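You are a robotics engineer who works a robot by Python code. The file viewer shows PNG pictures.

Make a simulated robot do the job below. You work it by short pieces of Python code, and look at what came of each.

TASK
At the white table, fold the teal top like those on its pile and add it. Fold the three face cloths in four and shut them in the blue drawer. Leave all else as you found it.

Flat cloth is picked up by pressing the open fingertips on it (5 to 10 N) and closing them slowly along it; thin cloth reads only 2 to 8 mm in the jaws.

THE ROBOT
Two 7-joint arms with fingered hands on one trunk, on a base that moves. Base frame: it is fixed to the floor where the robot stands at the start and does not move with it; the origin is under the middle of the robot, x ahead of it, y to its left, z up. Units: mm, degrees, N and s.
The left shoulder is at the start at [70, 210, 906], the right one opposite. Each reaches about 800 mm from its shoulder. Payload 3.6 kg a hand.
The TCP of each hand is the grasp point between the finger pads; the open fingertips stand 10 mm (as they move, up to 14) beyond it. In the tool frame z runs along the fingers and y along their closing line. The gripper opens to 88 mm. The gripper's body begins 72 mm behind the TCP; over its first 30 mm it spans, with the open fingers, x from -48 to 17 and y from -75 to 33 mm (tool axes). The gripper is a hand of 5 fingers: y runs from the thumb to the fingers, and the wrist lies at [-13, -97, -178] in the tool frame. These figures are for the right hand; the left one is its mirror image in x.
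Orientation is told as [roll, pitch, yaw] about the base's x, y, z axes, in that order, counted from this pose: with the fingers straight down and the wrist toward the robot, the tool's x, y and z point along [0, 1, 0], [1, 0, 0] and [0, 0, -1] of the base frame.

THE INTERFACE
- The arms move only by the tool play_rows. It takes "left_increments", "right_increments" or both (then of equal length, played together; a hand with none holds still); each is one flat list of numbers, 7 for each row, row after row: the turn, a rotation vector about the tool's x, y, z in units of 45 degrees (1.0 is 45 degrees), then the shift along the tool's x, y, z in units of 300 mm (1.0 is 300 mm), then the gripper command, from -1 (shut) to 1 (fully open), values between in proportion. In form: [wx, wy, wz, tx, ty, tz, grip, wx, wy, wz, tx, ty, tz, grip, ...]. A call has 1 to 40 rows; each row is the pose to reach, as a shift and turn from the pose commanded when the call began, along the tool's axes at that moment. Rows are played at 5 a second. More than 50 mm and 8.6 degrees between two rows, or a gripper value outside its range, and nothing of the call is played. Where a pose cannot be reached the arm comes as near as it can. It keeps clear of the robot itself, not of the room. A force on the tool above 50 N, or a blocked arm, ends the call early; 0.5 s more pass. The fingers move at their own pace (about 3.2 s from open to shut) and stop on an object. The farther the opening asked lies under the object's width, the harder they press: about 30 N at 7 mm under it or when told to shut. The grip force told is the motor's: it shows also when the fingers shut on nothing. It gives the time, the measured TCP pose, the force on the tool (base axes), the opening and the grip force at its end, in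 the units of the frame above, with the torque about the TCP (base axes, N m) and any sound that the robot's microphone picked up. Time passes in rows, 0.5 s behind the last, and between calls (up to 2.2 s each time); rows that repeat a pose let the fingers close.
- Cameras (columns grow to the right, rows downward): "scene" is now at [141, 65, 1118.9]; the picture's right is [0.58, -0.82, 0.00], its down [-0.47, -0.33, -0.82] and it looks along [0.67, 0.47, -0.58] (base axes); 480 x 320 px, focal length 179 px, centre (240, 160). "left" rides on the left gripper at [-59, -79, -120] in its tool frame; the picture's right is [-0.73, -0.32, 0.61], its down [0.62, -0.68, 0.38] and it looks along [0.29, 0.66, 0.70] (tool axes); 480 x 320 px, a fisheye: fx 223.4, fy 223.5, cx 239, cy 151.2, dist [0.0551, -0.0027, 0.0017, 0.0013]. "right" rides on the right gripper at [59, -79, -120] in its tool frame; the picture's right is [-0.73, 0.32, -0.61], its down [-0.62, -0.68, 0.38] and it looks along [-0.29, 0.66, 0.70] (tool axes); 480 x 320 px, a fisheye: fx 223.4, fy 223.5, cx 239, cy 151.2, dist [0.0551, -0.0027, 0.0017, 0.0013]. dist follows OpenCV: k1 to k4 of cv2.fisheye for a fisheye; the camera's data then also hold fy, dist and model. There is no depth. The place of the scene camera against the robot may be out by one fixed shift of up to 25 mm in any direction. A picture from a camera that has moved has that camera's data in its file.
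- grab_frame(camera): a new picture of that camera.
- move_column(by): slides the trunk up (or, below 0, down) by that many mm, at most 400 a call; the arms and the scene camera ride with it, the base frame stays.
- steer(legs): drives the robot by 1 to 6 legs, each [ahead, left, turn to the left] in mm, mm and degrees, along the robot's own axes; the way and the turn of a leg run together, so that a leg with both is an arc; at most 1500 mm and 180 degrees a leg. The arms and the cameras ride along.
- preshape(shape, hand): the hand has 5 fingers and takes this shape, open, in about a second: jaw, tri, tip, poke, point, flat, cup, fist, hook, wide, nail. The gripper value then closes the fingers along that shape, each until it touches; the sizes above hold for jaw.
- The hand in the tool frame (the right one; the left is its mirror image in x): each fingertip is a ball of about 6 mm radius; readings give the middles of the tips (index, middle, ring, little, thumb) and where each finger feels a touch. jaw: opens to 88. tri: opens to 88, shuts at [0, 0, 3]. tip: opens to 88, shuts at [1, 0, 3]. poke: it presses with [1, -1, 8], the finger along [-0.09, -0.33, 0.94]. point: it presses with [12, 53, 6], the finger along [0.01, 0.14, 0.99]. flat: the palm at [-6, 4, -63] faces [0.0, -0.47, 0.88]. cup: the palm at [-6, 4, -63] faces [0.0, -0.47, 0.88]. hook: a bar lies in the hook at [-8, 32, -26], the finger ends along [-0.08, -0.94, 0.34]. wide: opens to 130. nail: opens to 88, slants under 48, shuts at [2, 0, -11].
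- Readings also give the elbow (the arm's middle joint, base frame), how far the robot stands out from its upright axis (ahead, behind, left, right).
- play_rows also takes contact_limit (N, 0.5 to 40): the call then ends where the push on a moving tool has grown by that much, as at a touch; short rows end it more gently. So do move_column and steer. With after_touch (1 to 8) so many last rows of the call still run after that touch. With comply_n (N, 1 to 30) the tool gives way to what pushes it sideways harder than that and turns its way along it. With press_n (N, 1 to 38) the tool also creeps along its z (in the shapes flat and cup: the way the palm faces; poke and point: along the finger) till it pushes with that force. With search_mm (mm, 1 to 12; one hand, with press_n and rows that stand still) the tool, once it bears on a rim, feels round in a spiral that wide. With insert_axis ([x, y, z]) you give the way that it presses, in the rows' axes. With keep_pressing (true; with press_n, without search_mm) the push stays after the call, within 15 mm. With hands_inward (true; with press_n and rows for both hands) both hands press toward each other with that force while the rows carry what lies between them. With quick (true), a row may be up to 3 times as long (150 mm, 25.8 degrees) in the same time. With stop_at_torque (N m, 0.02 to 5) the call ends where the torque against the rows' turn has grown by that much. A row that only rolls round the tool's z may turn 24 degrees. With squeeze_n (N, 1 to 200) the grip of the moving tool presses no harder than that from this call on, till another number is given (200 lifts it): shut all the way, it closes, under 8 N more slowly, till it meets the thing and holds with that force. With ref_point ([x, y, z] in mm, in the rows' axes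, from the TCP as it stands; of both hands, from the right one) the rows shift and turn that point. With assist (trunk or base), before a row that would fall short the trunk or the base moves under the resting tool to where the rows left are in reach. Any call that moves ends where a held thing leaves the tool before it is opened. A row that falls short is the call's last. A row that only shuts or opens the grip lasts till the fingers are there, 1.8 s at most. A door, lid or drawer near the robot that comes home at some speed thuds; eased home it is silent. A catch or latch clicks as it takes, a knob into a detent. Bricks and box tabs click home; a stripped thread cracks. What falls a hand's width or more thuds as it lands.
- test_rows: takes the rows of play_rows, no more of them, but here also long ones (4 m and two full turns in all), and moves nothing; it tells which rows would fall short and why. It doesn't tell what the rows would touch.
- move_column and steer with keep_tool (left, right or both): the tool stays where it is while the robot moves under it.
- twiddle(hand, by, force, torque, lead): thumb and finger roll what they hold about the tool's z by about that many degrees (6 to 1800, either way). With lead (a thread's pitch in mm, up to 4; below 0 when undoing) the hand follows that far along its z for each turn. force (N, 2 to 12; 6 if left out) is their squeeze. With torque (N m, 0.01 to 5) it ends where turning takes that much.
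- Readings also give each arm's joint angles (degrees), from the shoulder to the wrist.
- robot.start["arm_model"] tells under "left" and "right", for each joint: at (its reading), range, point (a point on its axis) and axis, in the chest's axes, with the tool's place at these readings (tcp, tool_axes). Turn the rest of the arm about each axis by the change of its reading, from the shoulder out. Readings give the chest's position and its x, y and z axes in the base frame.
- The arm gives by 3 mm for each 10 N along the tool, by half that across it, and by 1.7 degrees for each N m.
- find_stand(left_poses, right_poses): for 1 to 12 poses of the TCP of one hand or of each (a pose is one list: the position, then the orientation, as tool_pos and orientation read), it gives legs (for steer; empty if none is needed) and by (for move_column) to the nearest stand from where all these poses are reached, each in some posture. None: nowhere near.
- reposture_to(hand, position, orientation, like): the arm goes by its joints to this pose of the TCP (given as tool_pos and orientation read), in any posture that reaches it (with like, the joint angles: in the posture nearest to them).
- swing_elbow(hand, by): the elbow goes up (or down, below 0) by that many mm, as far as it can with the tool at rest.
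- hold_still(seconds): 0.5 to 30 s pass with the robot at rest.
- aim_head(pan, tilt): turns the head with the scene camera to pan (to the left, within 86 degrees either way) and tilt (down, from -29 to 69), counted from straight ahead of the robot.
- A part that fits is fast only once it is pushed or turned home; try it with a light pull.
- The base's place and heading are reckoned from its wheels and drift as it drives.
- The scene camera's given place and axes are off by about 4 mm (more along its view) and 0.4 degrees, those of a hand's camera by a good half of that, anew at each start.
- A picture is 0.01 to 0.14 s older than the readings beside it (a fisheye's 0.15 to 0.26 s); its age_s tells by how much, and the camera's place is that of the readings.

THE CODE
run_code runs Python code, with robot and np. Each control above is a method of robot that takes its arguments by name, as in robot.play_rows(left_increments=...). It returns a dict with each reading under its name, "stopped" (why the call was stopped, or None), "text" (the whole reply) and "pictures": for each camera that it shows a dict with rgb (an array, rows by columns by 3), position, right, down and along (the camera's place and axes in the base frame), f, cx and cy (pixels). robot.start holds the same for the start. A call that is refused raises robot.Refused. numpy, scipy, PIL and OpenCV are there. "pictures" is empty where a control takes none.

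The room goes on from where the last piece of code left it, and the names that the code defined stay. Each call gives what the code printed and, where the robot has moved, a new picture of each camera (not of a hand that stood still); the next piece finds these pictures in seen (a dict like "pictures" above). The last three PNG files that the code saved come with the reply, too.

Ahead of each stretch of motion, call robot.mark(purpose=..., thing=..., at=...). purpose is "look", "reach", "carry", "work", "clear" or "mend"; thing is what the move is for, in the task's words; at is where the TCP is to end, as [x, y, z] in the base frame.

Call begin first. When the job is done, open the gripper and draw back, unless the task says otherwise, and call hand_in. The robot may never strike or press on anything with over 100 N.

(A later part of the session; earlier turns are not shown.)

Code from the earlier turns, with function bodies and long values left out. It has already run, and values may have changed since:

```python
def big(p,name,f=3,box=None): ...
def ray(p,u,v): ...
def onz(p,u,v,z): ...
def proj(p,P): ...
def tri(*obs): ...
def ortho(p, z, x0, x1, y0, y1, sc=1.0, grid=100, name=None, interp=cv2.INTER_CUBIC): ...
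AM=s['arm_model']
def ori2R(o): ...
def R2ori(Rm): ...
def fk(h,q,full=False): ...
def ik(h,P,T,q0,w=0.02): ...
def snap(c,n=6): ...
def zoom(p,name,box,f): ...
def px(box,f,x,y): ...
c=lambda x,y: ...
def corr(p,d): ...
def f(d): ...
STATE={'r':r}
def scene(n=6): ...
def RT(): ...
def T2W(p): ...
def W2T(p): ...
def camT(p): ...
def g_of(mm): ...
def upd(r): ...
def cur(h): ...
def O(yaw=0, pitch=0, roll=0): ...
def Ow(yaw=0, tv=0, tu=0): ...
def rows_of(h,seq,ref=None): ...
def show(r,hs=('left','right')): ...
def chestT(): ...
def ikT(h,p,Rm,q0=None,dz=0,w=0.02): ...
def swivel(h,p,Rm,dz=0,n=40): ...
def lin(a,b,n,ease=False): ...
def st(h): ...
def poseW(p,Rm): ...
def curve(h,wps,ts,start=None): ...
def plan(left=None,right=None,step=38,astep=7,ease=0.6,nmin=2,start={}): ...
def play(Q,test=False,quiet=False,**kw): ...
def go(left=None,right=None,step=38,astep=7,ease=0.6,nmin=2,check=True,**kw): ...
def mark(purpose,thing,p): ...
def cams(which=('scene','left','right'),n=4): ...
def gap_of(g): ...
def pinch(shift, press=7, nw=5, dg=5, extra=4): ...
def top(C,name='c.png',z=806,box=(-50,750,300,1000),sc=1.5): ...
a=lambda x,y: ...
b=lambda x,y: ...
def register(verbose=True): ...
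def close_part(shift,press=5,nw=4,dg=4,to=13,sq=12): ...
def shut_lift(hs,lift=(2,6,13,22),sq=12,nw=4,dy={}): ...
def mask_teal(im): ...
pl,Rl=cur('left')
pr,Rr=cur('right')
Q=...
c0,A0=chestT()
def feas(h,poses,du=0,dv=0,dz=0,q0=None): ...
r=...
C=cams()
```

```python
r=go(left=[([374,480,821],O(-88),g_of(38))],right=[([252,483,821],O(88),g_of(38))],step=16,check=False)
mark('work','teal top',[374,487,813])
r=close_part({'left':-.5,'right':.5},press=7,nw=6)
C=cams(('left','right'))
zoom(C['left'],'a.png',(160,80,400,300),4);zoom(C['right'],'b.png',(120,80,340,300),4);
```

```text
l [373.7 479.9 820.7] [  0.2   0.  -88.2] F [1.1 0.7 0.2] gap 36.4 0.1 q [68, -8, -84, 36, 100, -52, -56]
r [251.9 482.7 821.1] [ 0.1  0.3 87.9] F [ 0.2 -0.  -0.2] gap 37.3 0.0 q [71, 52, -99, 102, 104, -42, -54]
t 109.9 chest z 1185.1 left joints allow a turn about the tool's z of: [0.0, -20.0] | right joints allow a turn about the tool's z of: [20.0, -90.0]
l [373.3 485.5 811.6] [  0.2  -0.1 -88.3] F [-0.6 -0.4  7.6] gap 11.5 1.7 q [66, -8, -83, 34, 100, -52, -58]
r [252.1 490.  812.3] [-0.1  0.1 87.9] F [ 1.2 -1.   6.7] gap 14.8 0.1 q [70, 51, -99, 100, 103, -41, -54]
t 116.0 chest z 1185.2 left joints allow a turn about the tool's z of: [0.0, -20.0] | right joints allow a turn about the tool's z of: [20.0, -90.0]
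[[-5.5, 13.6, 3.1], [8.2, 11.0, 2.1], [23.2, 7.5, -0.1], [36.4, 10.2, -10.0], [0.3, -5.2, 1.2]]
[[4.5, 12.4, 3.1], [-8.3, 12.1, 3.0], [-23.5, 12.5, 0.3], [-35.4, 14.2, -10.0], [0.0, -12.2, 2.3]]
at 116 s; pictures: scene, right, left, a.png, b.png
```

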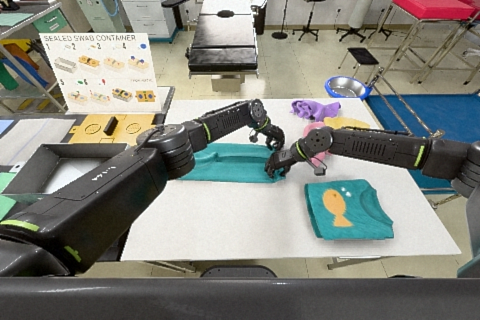

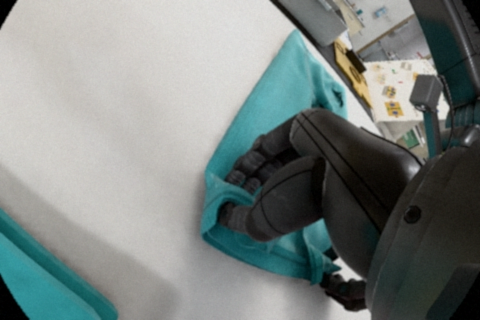

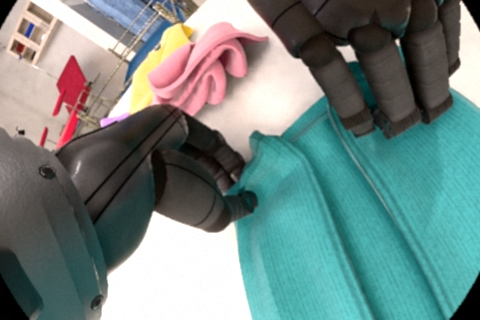

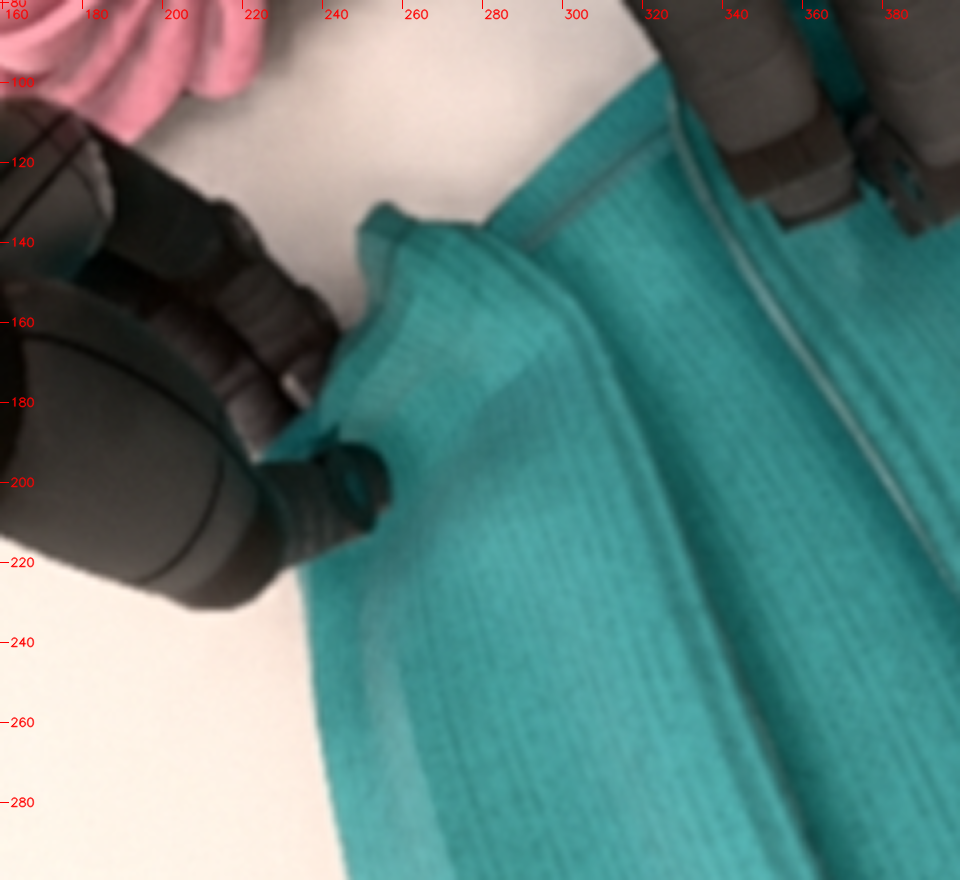

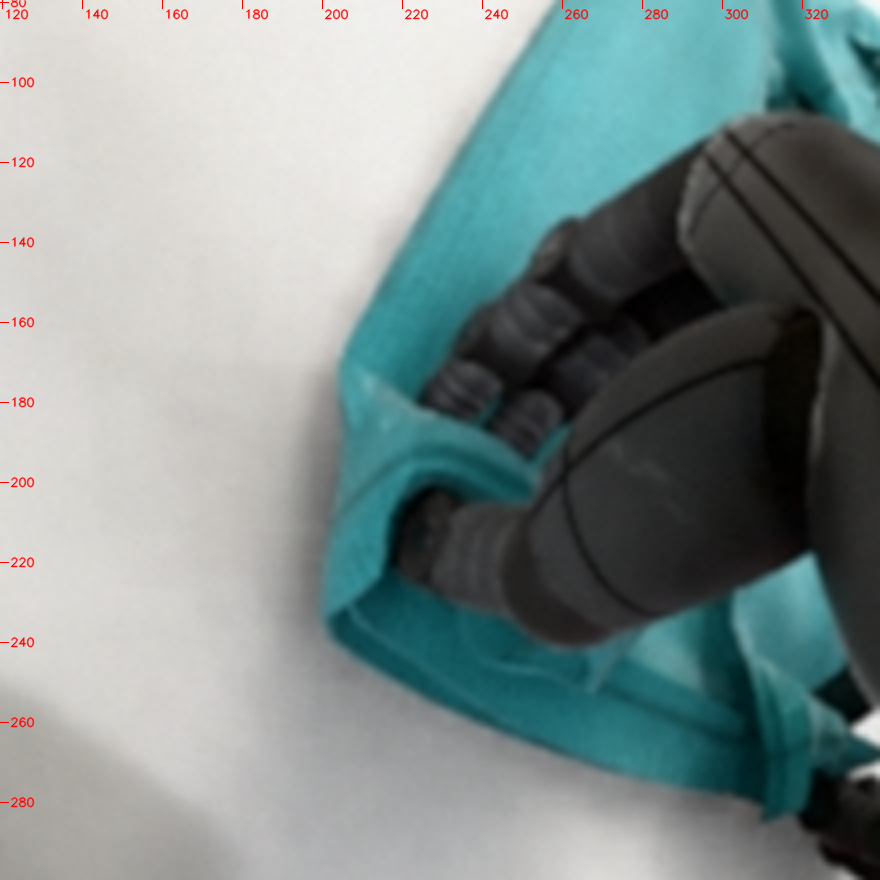

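```python
r=shut_lift(['left','right'],dy={'left':-1,'right':2},nw=4,lift=(2,6,14,26,38,47))
C=cams()
zoom(C['left'],'a.png',(160,60,440,320),4);zoom(C['right'],'b.png',(100,60,380,320),4);zoom(C['scene'],'c.png',(150,100,330,200),7);
```

```text
l [372.6 487.6 855.2] [  0.2   0.  -88.2] F [ 0.2 -0.2 -1.1] gap 8.3 12.2 q [70, -3, -83, 47, 97, -54, -48]
r [252.4 491.8 856. ] [ 0.1  0.3 88. ] F [-0.2 -0.2 -0.6] gap 0.0 12.1 q [74, 53, -97, 106, 102, -46, -48]
t 118.5 chest z 1185.1 left joints allow a turn about the tool's z of: [10.0, -60.0] | right joints allow a turn about the tool's z of: [90.0, -90.0]
[[-5.2, 10.9, 2.7], [9.3, 9.4, 2.3], [23.3, 5.7, 0.2], [36.2, 8.5, -10.0], [0.4, -4.5, 1.0]]
[[4.0, 6.1, 3.6], [-8.9, 7.1, 4.0], [-22.7, -1.2, 0.0], [-36.0, 0.7, -9.7], [0.2, -7.1, 3.0]]
at 119 s; pictures: scene, right, left, a.png, b.png, c.png
```

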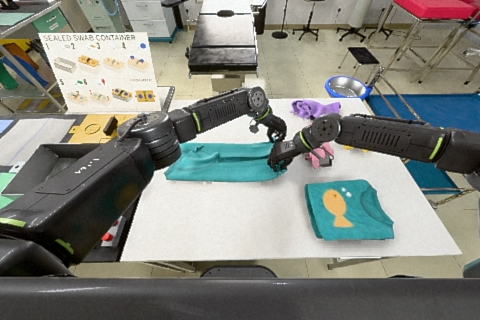

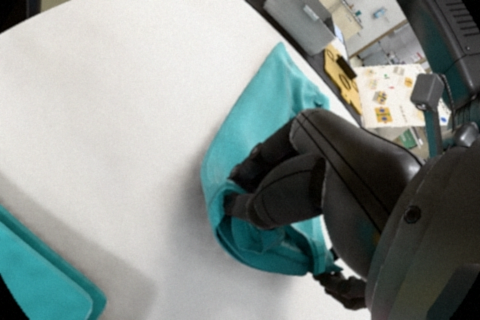

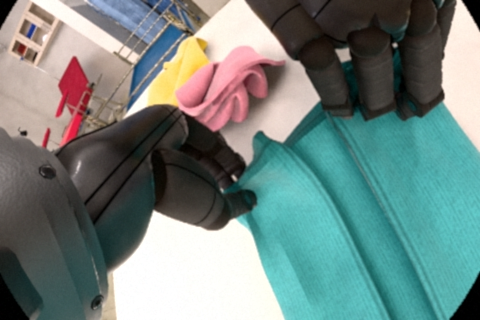

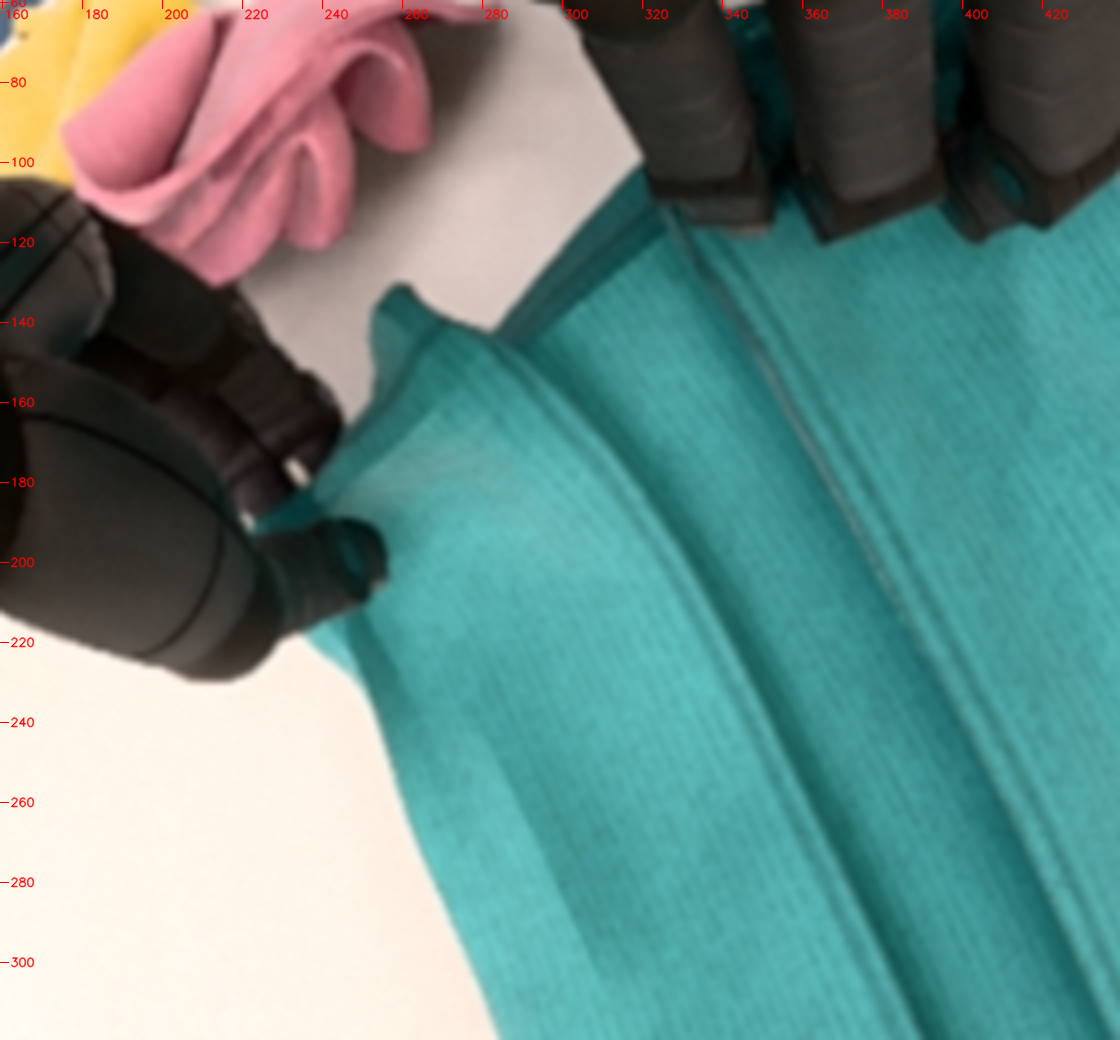

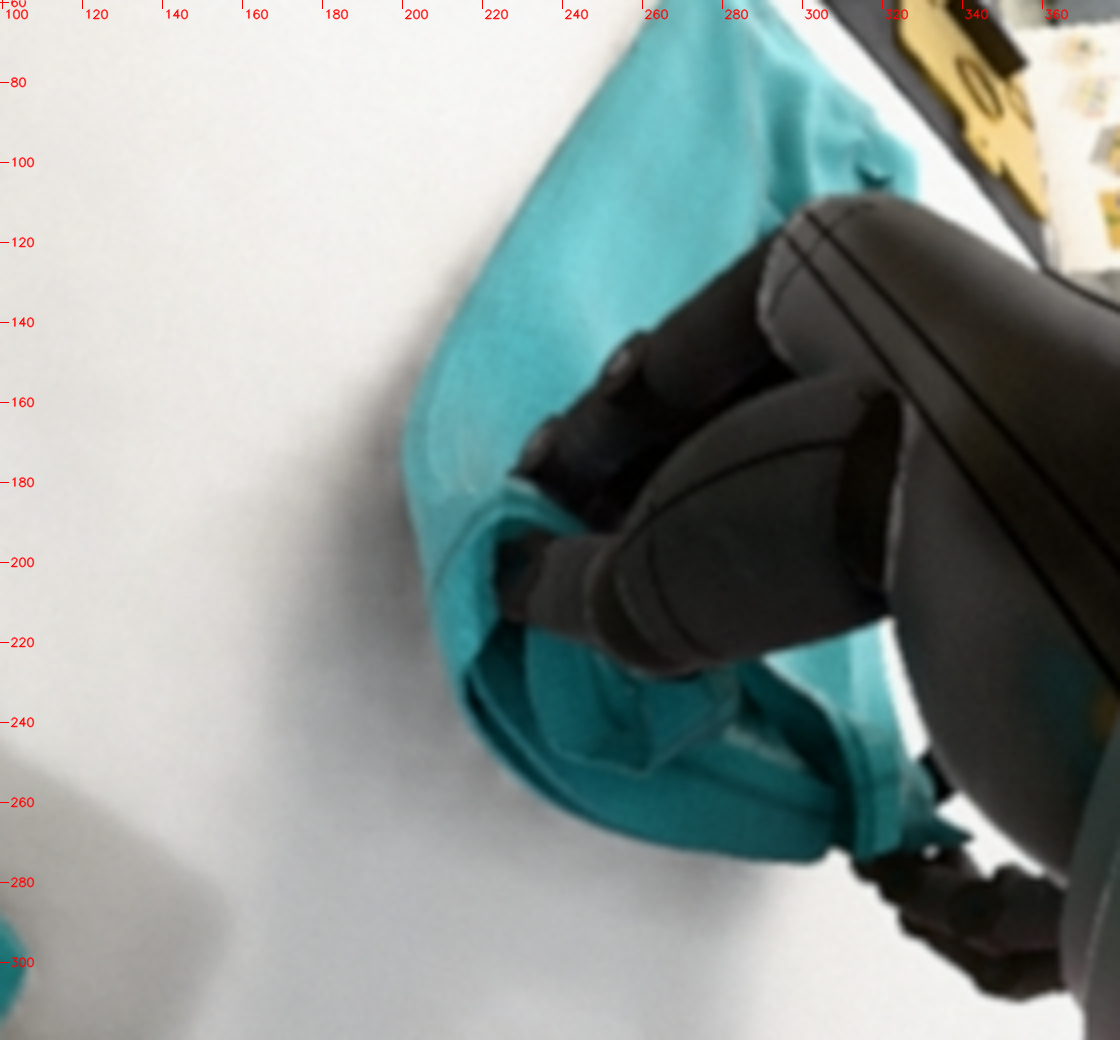

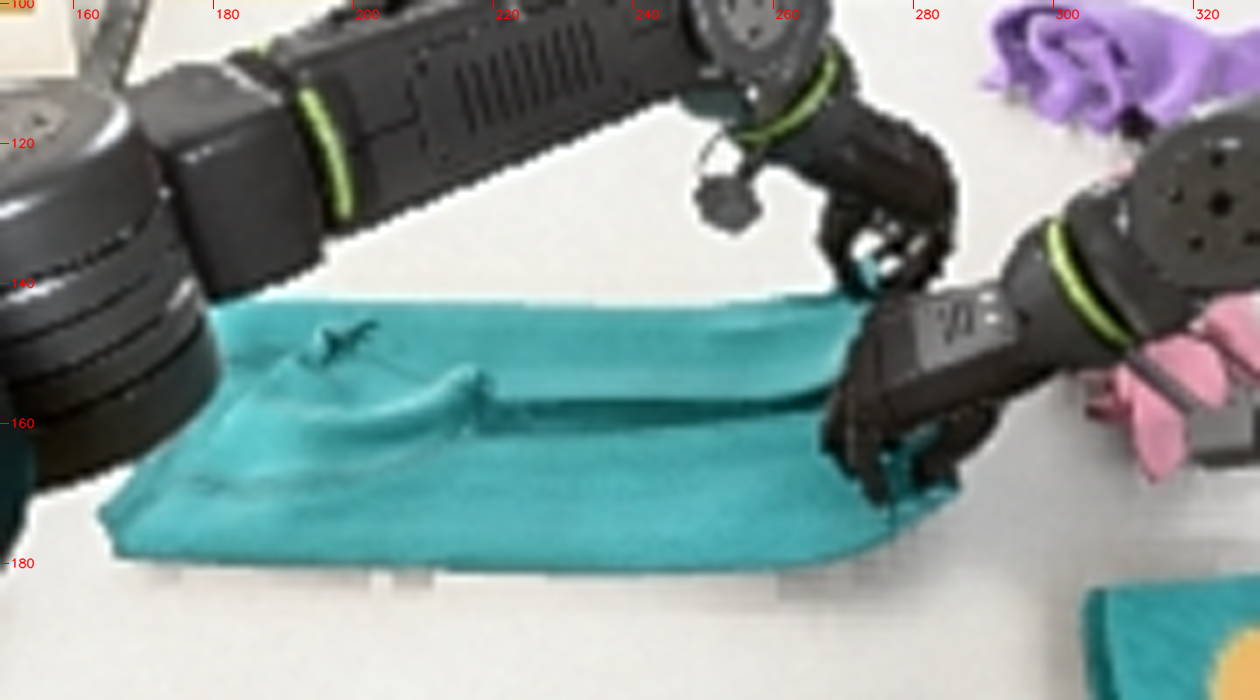

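```python
mark('work','teal top',[391,846,843])
Q=plan(left=[([381,560,915],Ow(-86,0,0),-1),([386,668,945],Ow(-84,0,-4),-1),([389,772,908],Ow(-84,0,-10),-1),([391,846,843],Ow(-84,0,-15),-1)],
     right=[([250,563,915],Ow(86,0,0),-1),([252,670,945],Ow(84,0,-4),-1),([256,774,908],Ow(84,0,-10),-1),([259,850,843],Ow(84,0,-15),-1)],step=24)
if play(Q,test=True): r=play(Q)
C=cams()
top(C,z=815);zoom(C['left'],'a.png',(100,0,480,320),3);zoom(C['right'],'b.png',(0,0,380,320),3);
```

```text
TEST 18 ['every row is in reach']
l [391.1 846.3 842.8] [ -1.9 -15.  -83.9] F [-1.2 -0.7  0.8] gap 8.1 12.0 q [58, 41, -66, 54, 123, -70, -88]
r [258.8 850.2 842.9] [-1.8 14.6 83.6] F [0.7 0.  0.4] gap 0.0 12.1 q [72, -17, -95, 56, 77, -59, -11]
t 123.6 chest z 1185.7 left joints allow a turn about the tool's z of: [10.0, -50.0] | right joints allow a turn about the tool's z of: [50.0, -10.0]
at 124 s; pictures: scene, right, left, c.png, a.png, b.png
```

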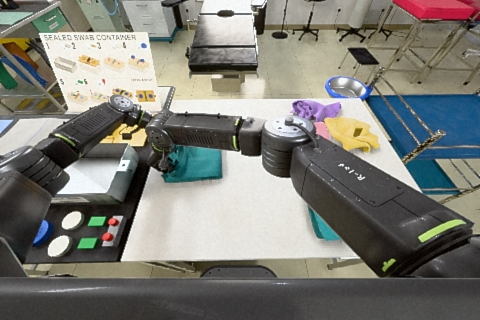

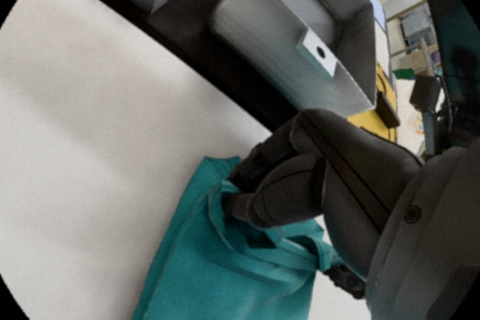

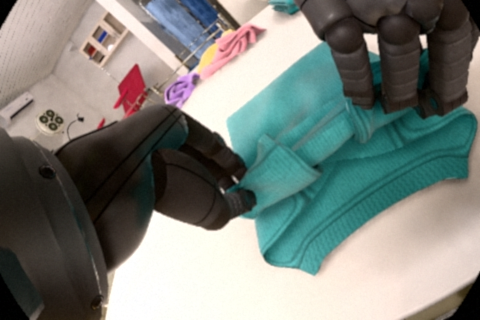

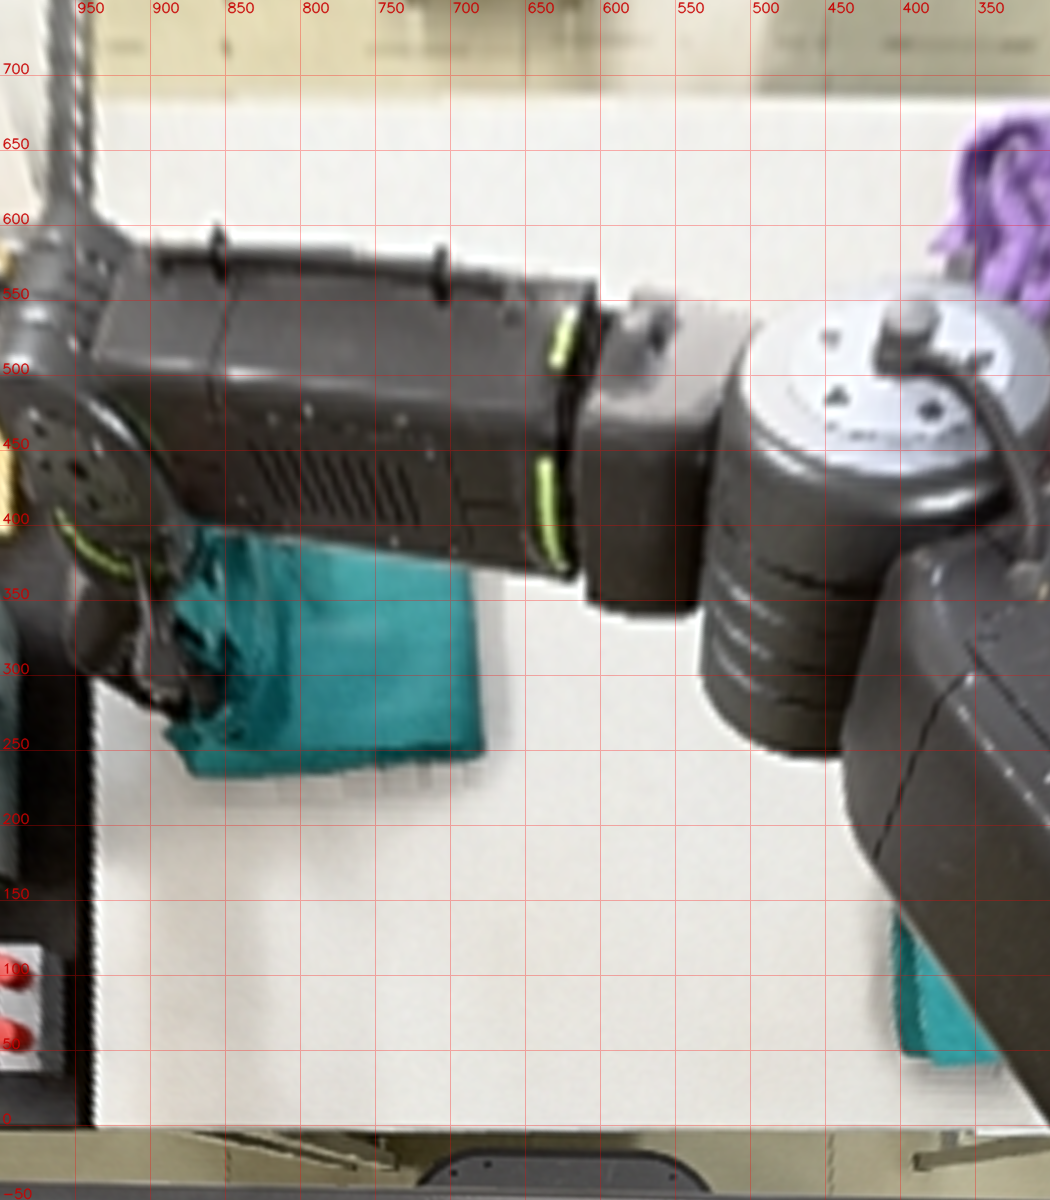

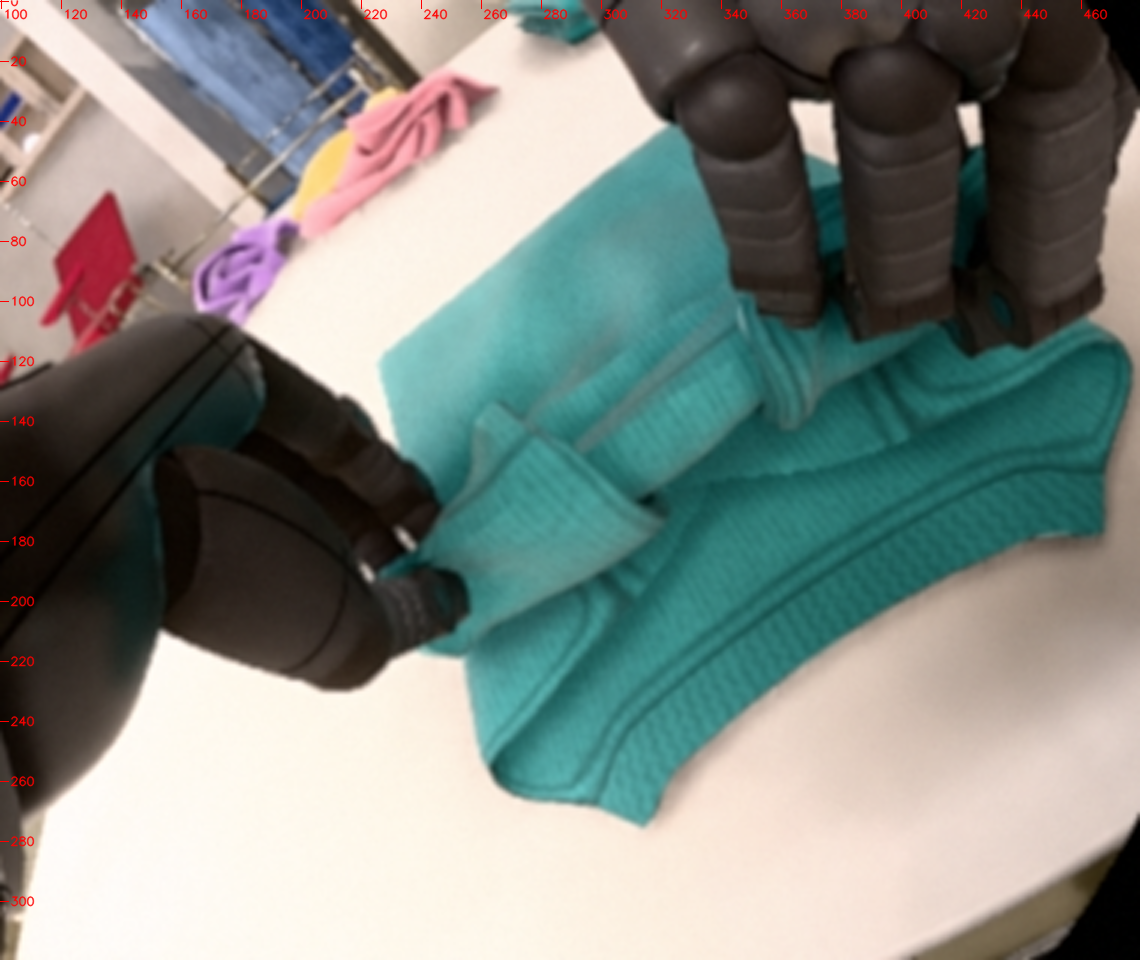

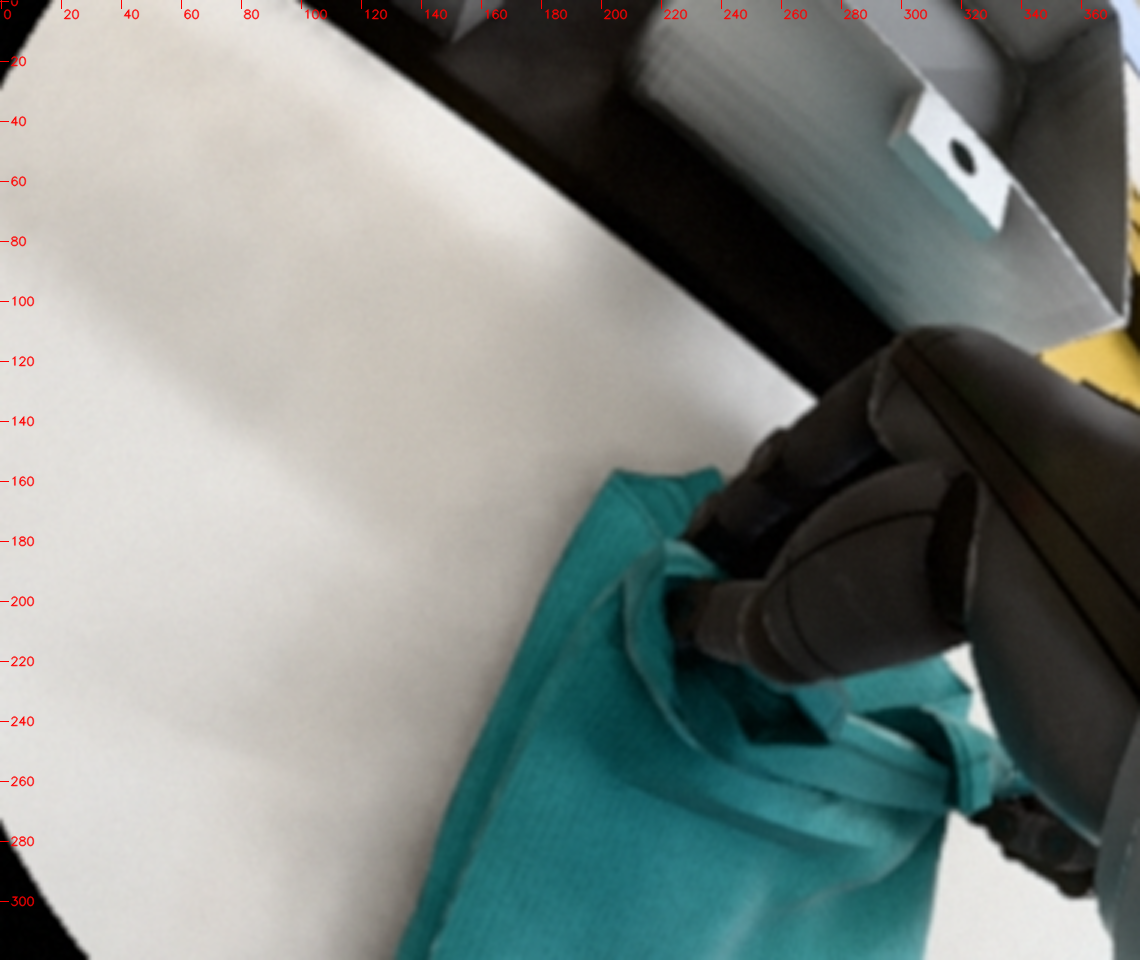

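```python
mark('clear','teal top',[391,870,900])
pl,Rl=cur('left');pr,Rr=cur('right')
prof=[(0,-2,15,14),(1,-4,15,20),(6,-6,12,22),(14,-8,9,22),(23,-10,6,22),(32,-11,3,22),(40,-10,0,22),(45,-2,0,22),(46,14,0,24),(42,34,0,28),(32,54,0,32)]
Q={'left':[(pl+[0,dv,dz],Ow(-84,0,-t),g_of(g)) for dv,dz,t,g in prof],'right':[(pr+[0,dv*.9,dz],Ow(84,0,-t),g_of(g)) for dv,dz,t,g in prof]}
if play(Q,test=True): r=play(Q)
C=cams()
zoom(C['left'],'a.png',(100,0,480,320),3);zoom(C['right'],'b.png',(0,0,380,320),3);
```

```text
TEST 11 ['every row is in reach']
l [391.2 878.6 897. ] [  0.3   0.1 -83.8] F [ 0.5 -0.1 -1. ] gap 32.6 0.1 q [68, 48, -73, 68, 111, -71, -72]
r [258.8 879.1 896.9] [-0.2  0.2 84. ] F [-0.1  0.3 -0.2] gap 32.6 0.1 q [72, -12, -88, 66, 78, -51, -10]
t 126.4 chest z 1185.4 left joints allow a turn about the tool's z of: [20.0, -60.0] | right joints allow a turn about the tool's z of: [70.0, -30.0]
at 126 s; pictures: scene, right, left, a.png, b.png
```

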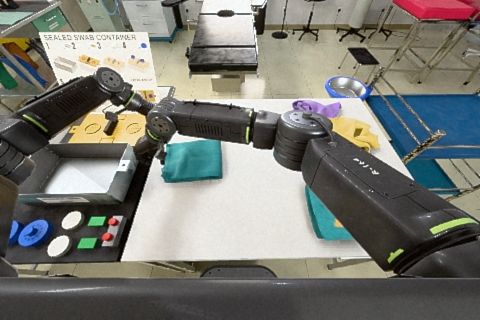

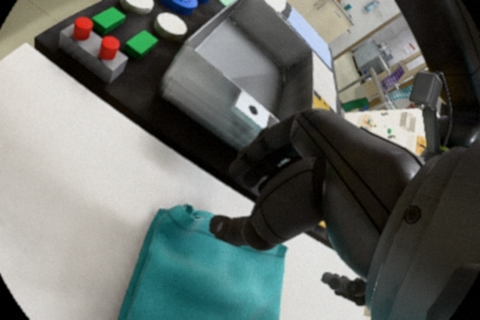

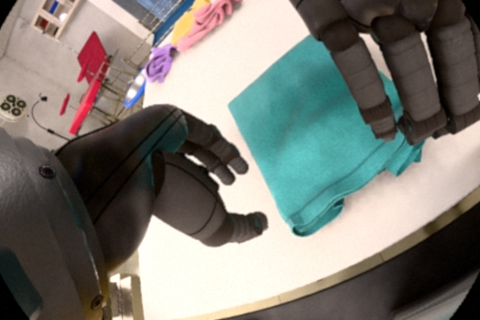

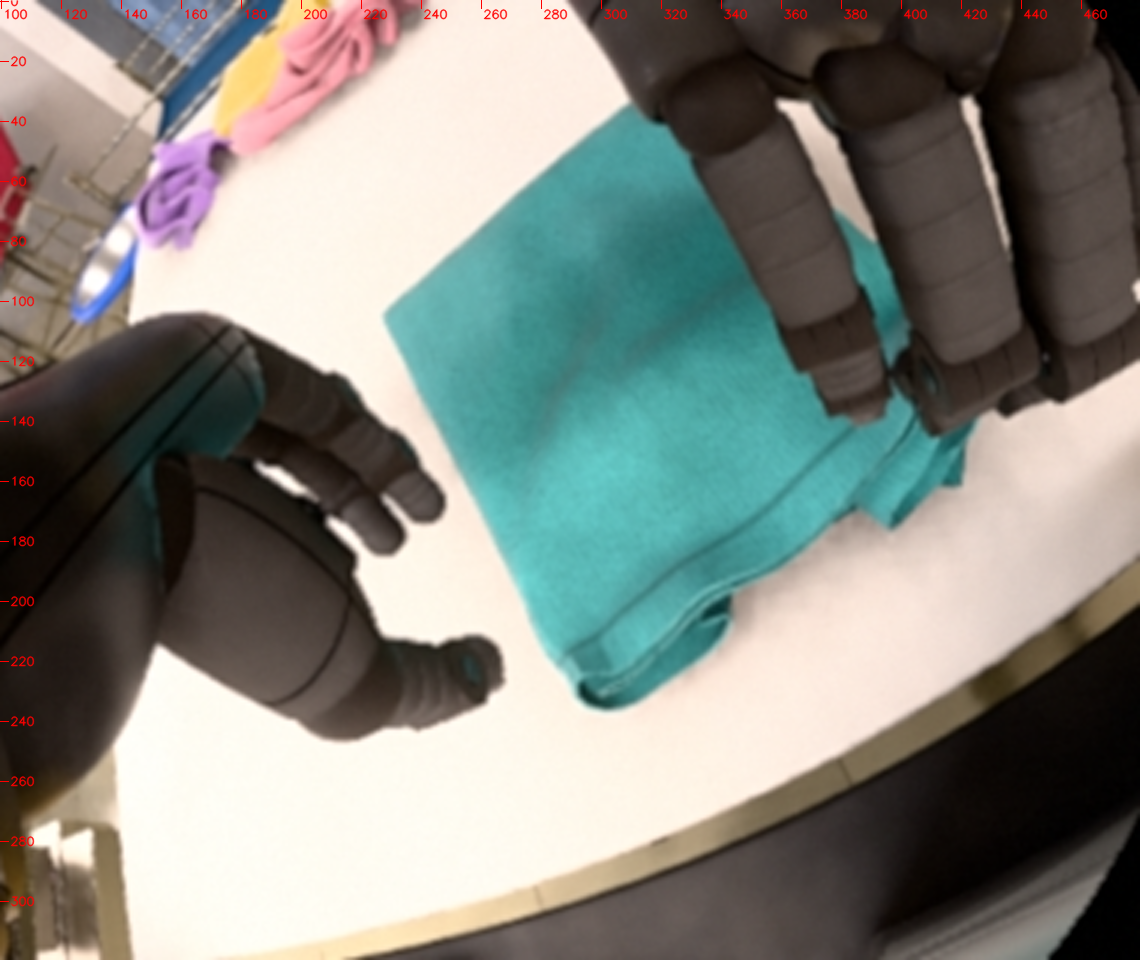

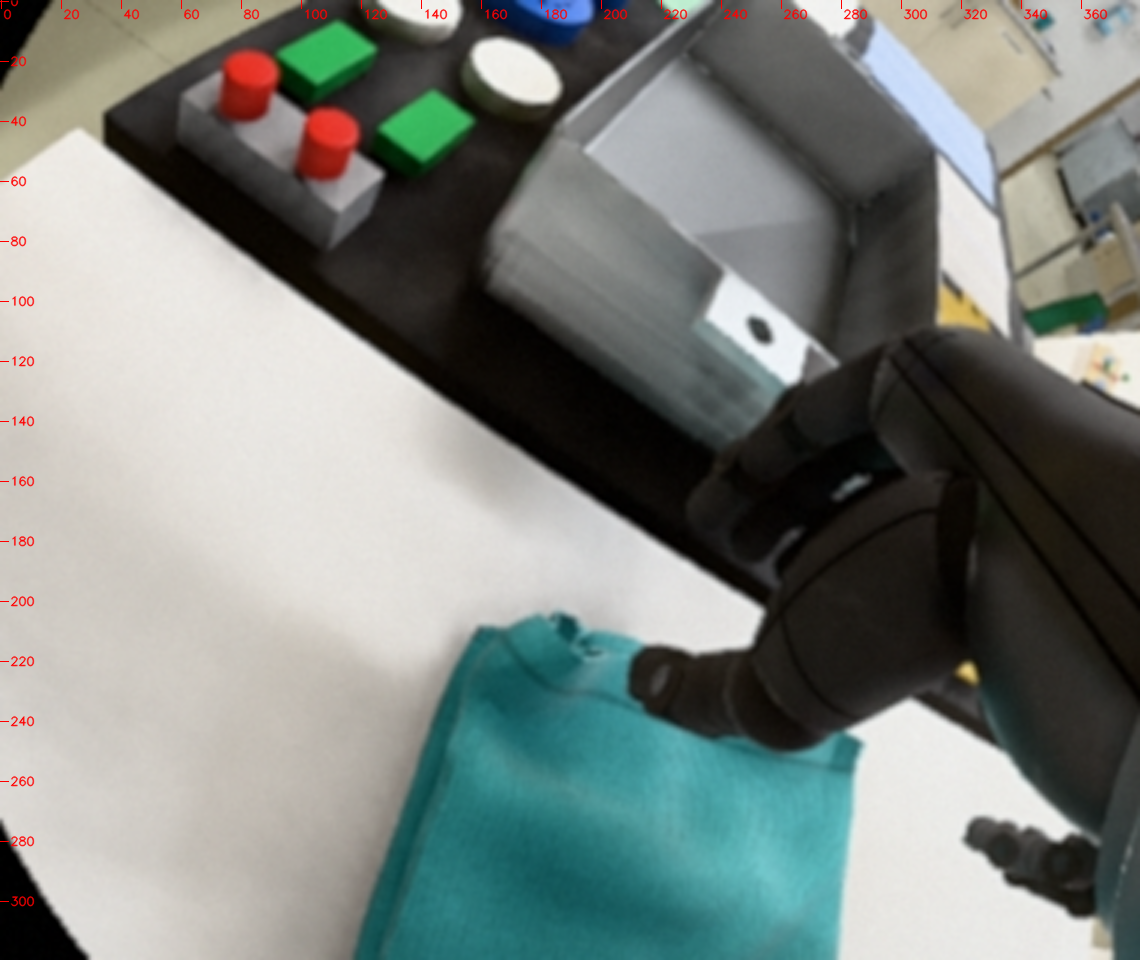

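```python
mark('reach','teal top',[384,700,822])
r=go(left=[([388,780,897],Ow(-86,0,7),g_of(40)),([384,700,865],Ow(-88,0,15),g_of(40))],right=[([264,778,897],Ow(88,0,7),g_of(40)),([268,692,865],Ow(92,0,15),g_of(40))])
Cp=C;C=cams()
top(C,z=815);ortho(C['right'],815,180,460,620,920,3.5,grid=20,name='a.png');ortho(C['left'],815,180,460,620,920,3.5,grid=20,name='b.png');
```

```text
TEST 6 ['every row is in reach']
l [384.1 698.7 865. ] [  0.3  14.9 -88.1] F [ 2.1  1.8 -0.7] gap 40.1 0.1 q [74, 24, -85, 69, 92, -67, -46]
r [268.2 691.9 865.5] [ -0.1 -15.   92.2] F [ 0.4  0.4 -0.7] gap 39.4 0.1 q [59, 26, -80, 92, 96, -44, -45]
t 129.0 chest z 1185.7 left joints allow a turn about the tool's z of: [30.0, -70.0] | right joints allow a turn about the tool's z of: [90.0, -90.0]
at 129 s; pictures: scene, right, left, c.png, a.png, b.png
```

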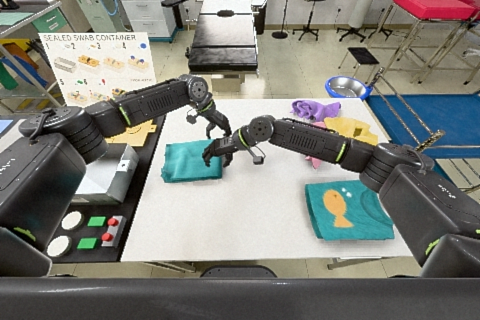

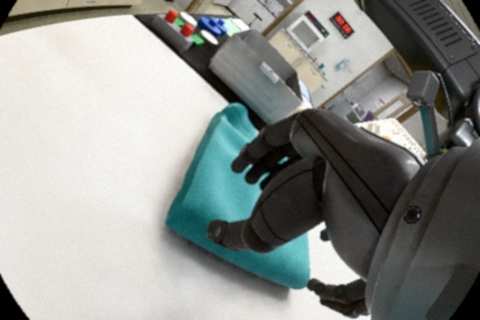

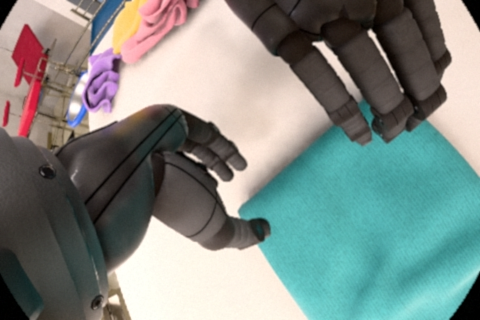

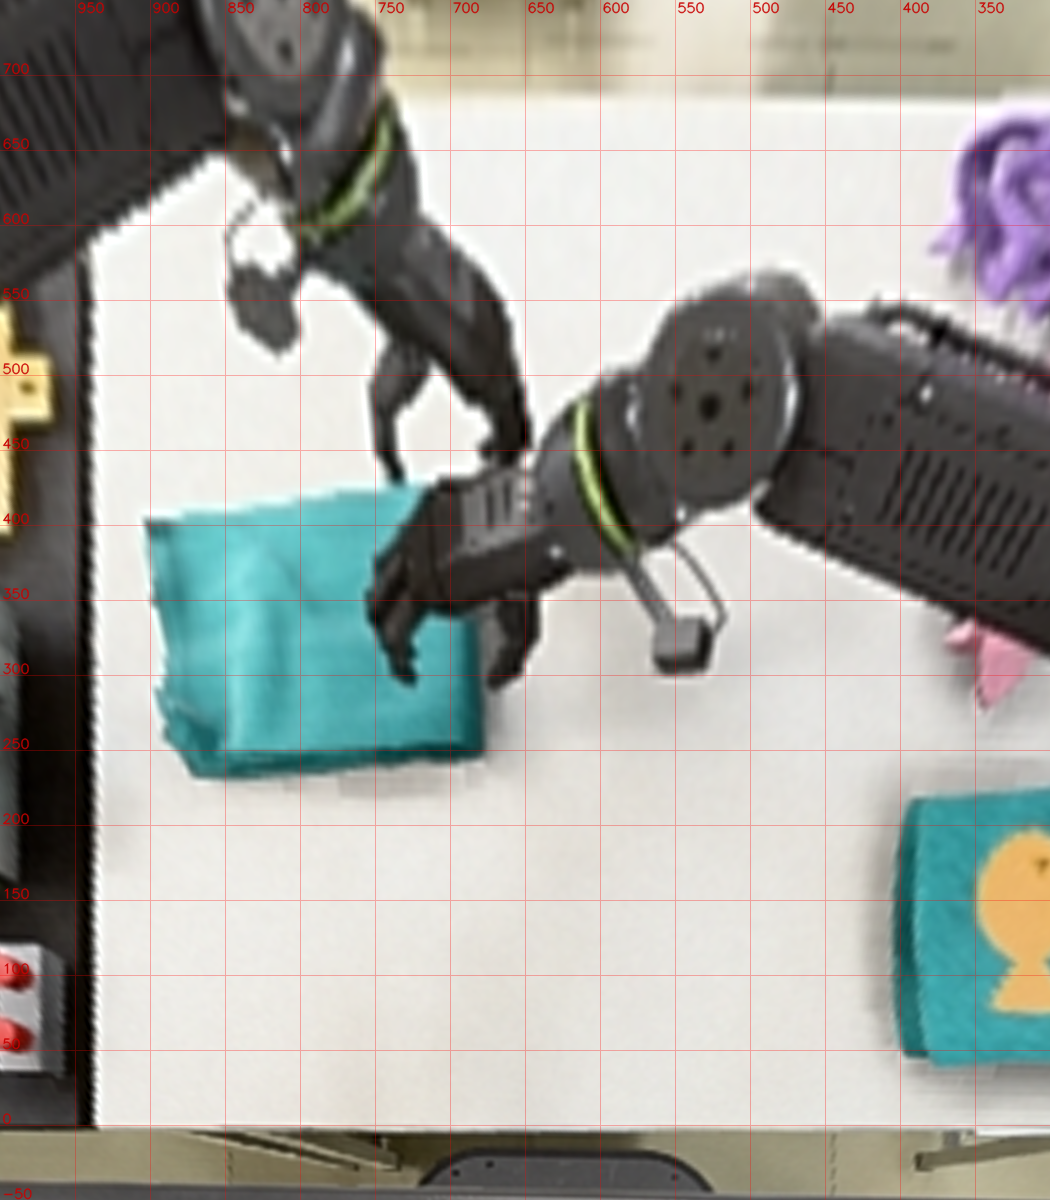

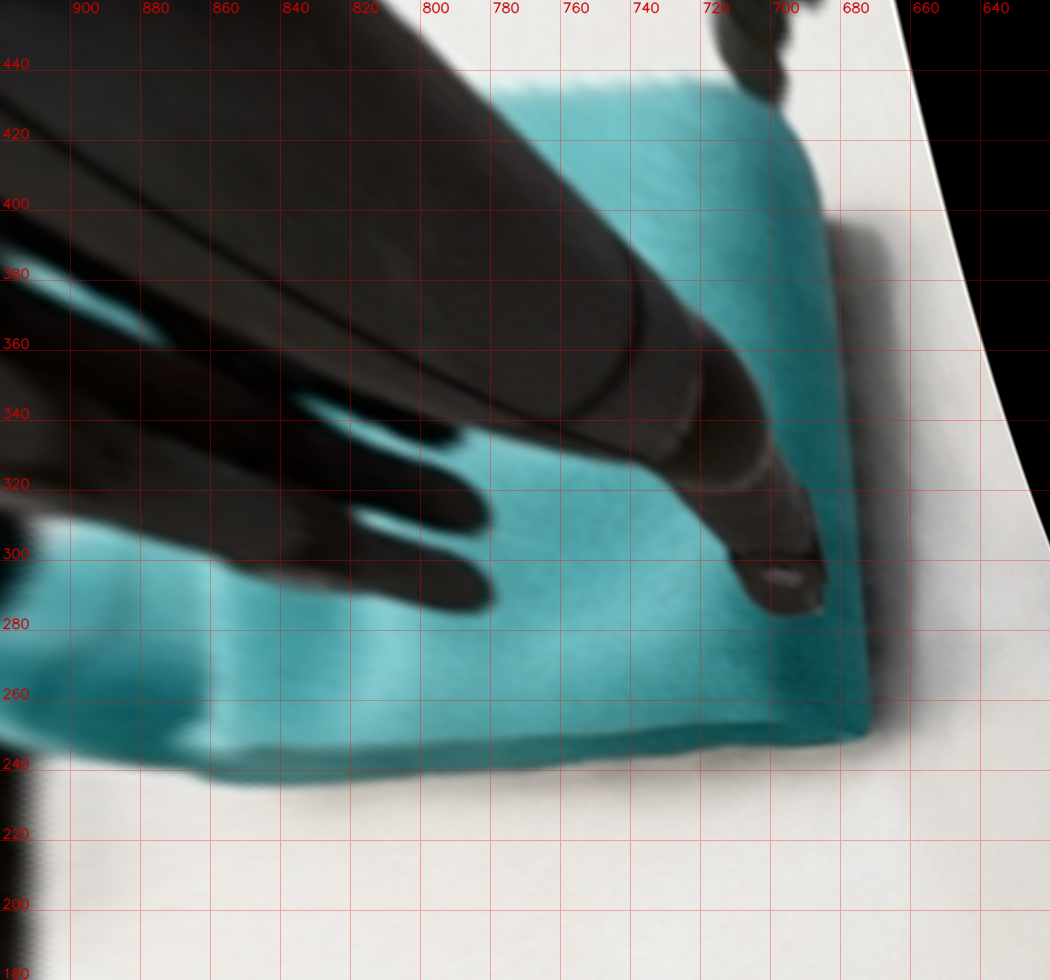

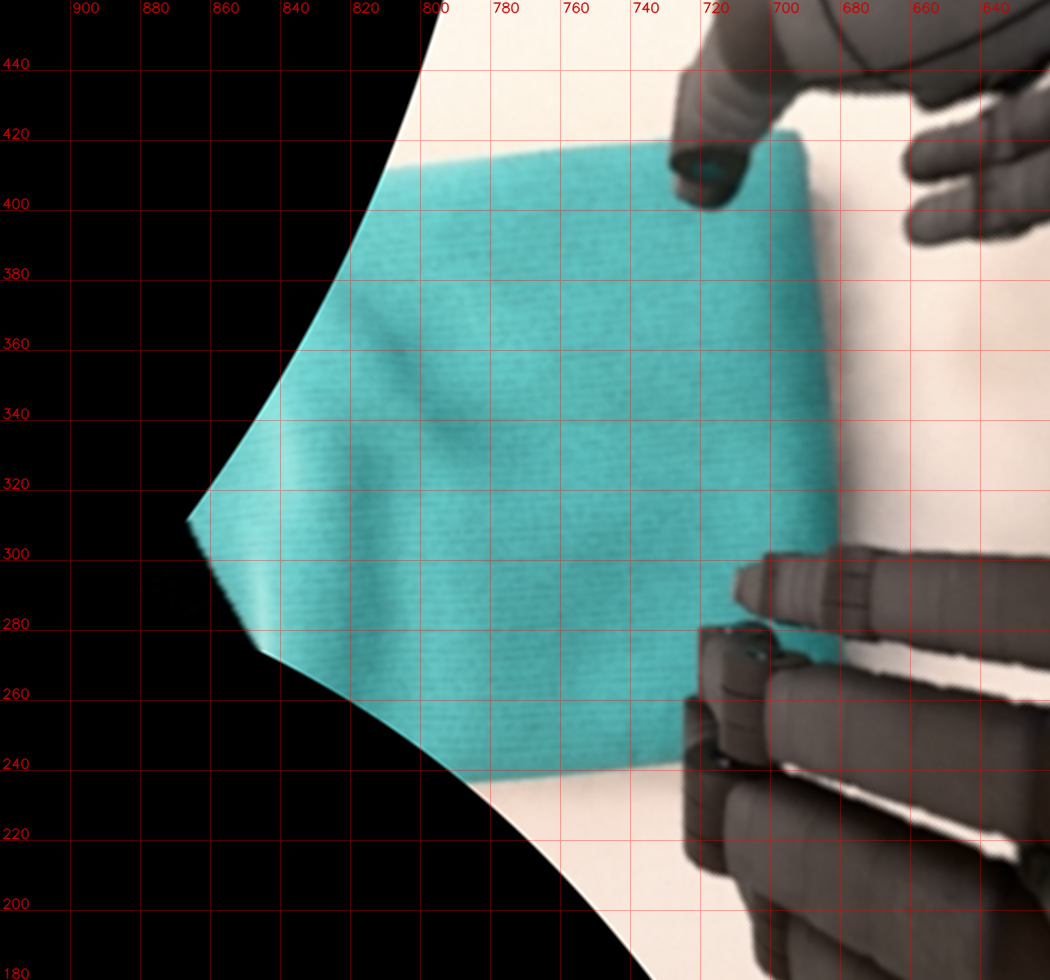

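```python
RL=Ow(-85,0,15);RR=Ow(95,0,15)
r=go(left=[([391,701,818],RL,g_of(40))],right=[([272,691,818],RR,g_of(40))],step=14,check=False)
mark('work','teal top',[391,708,814])
prof=[(1,-1,36),(2.5,-2,31),(4,-3,26),(5.5,-4,21),(7,-4.5,17),(8,-4.5,13),(8,-4.5,13)]
Q={'left':[(np.array([391,701+dv,818+dz]),RL,g_of(g)) for dv,dz,g in prof],'right':[(np.array([272,691+dv,818+dz]),RR,g_of(g)) for dv,dz,g in prof]}
r=play(Q,squeeze_n=14)
C=cams(('left','right'))
zoom(C['left'],'a.png',(160,80,400,300),4);zoom(C['right'],'b.png',(120,80,340,300),4);
```

```text
l [390.7 700.8 818.2] [  1.3  14.8 -84.9] F [ 2.3  0.4 -1.2] gap 40.1 0.2 q [69, 22, -85, 64, 89, -62, -47]
r [272.  691.7 817.6] [ -1.3 -15.   95. ] F [ 0.4 -0.1 -0.1] gap 39.4 0.1 q [54, 23, -79, 84, 98, -44, -57]
t 130.3 chest z 1185.7 left joints allow a turn about the tool's z of: [30.0, -70.0] | right joints allow a turn about the tool's z of: [20.0, -90.0]
l [390.8 710.  814.1] [  1.4  15.3 -84.8] F [1.7 1.6 3. ] gap 11.9 6.0 q [70, 23, -87, 63, 91, -61, -48]
r [272.2 699.  814.9] [ -1.5 -15.1  95. ] F [1.  1.  3.7] gap 14.8 11.7 q [55, 22, -80, 83, 99, -43, -57]
t 132.3 chest z 1184.8 left joints allow a turn about the tool's z of: [30.0, -70.0] | right joints allow a turn about the tool's z of: [20.0, -90.0]
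at 132 s; pictures: scene, right, left, a.png, b.png
```

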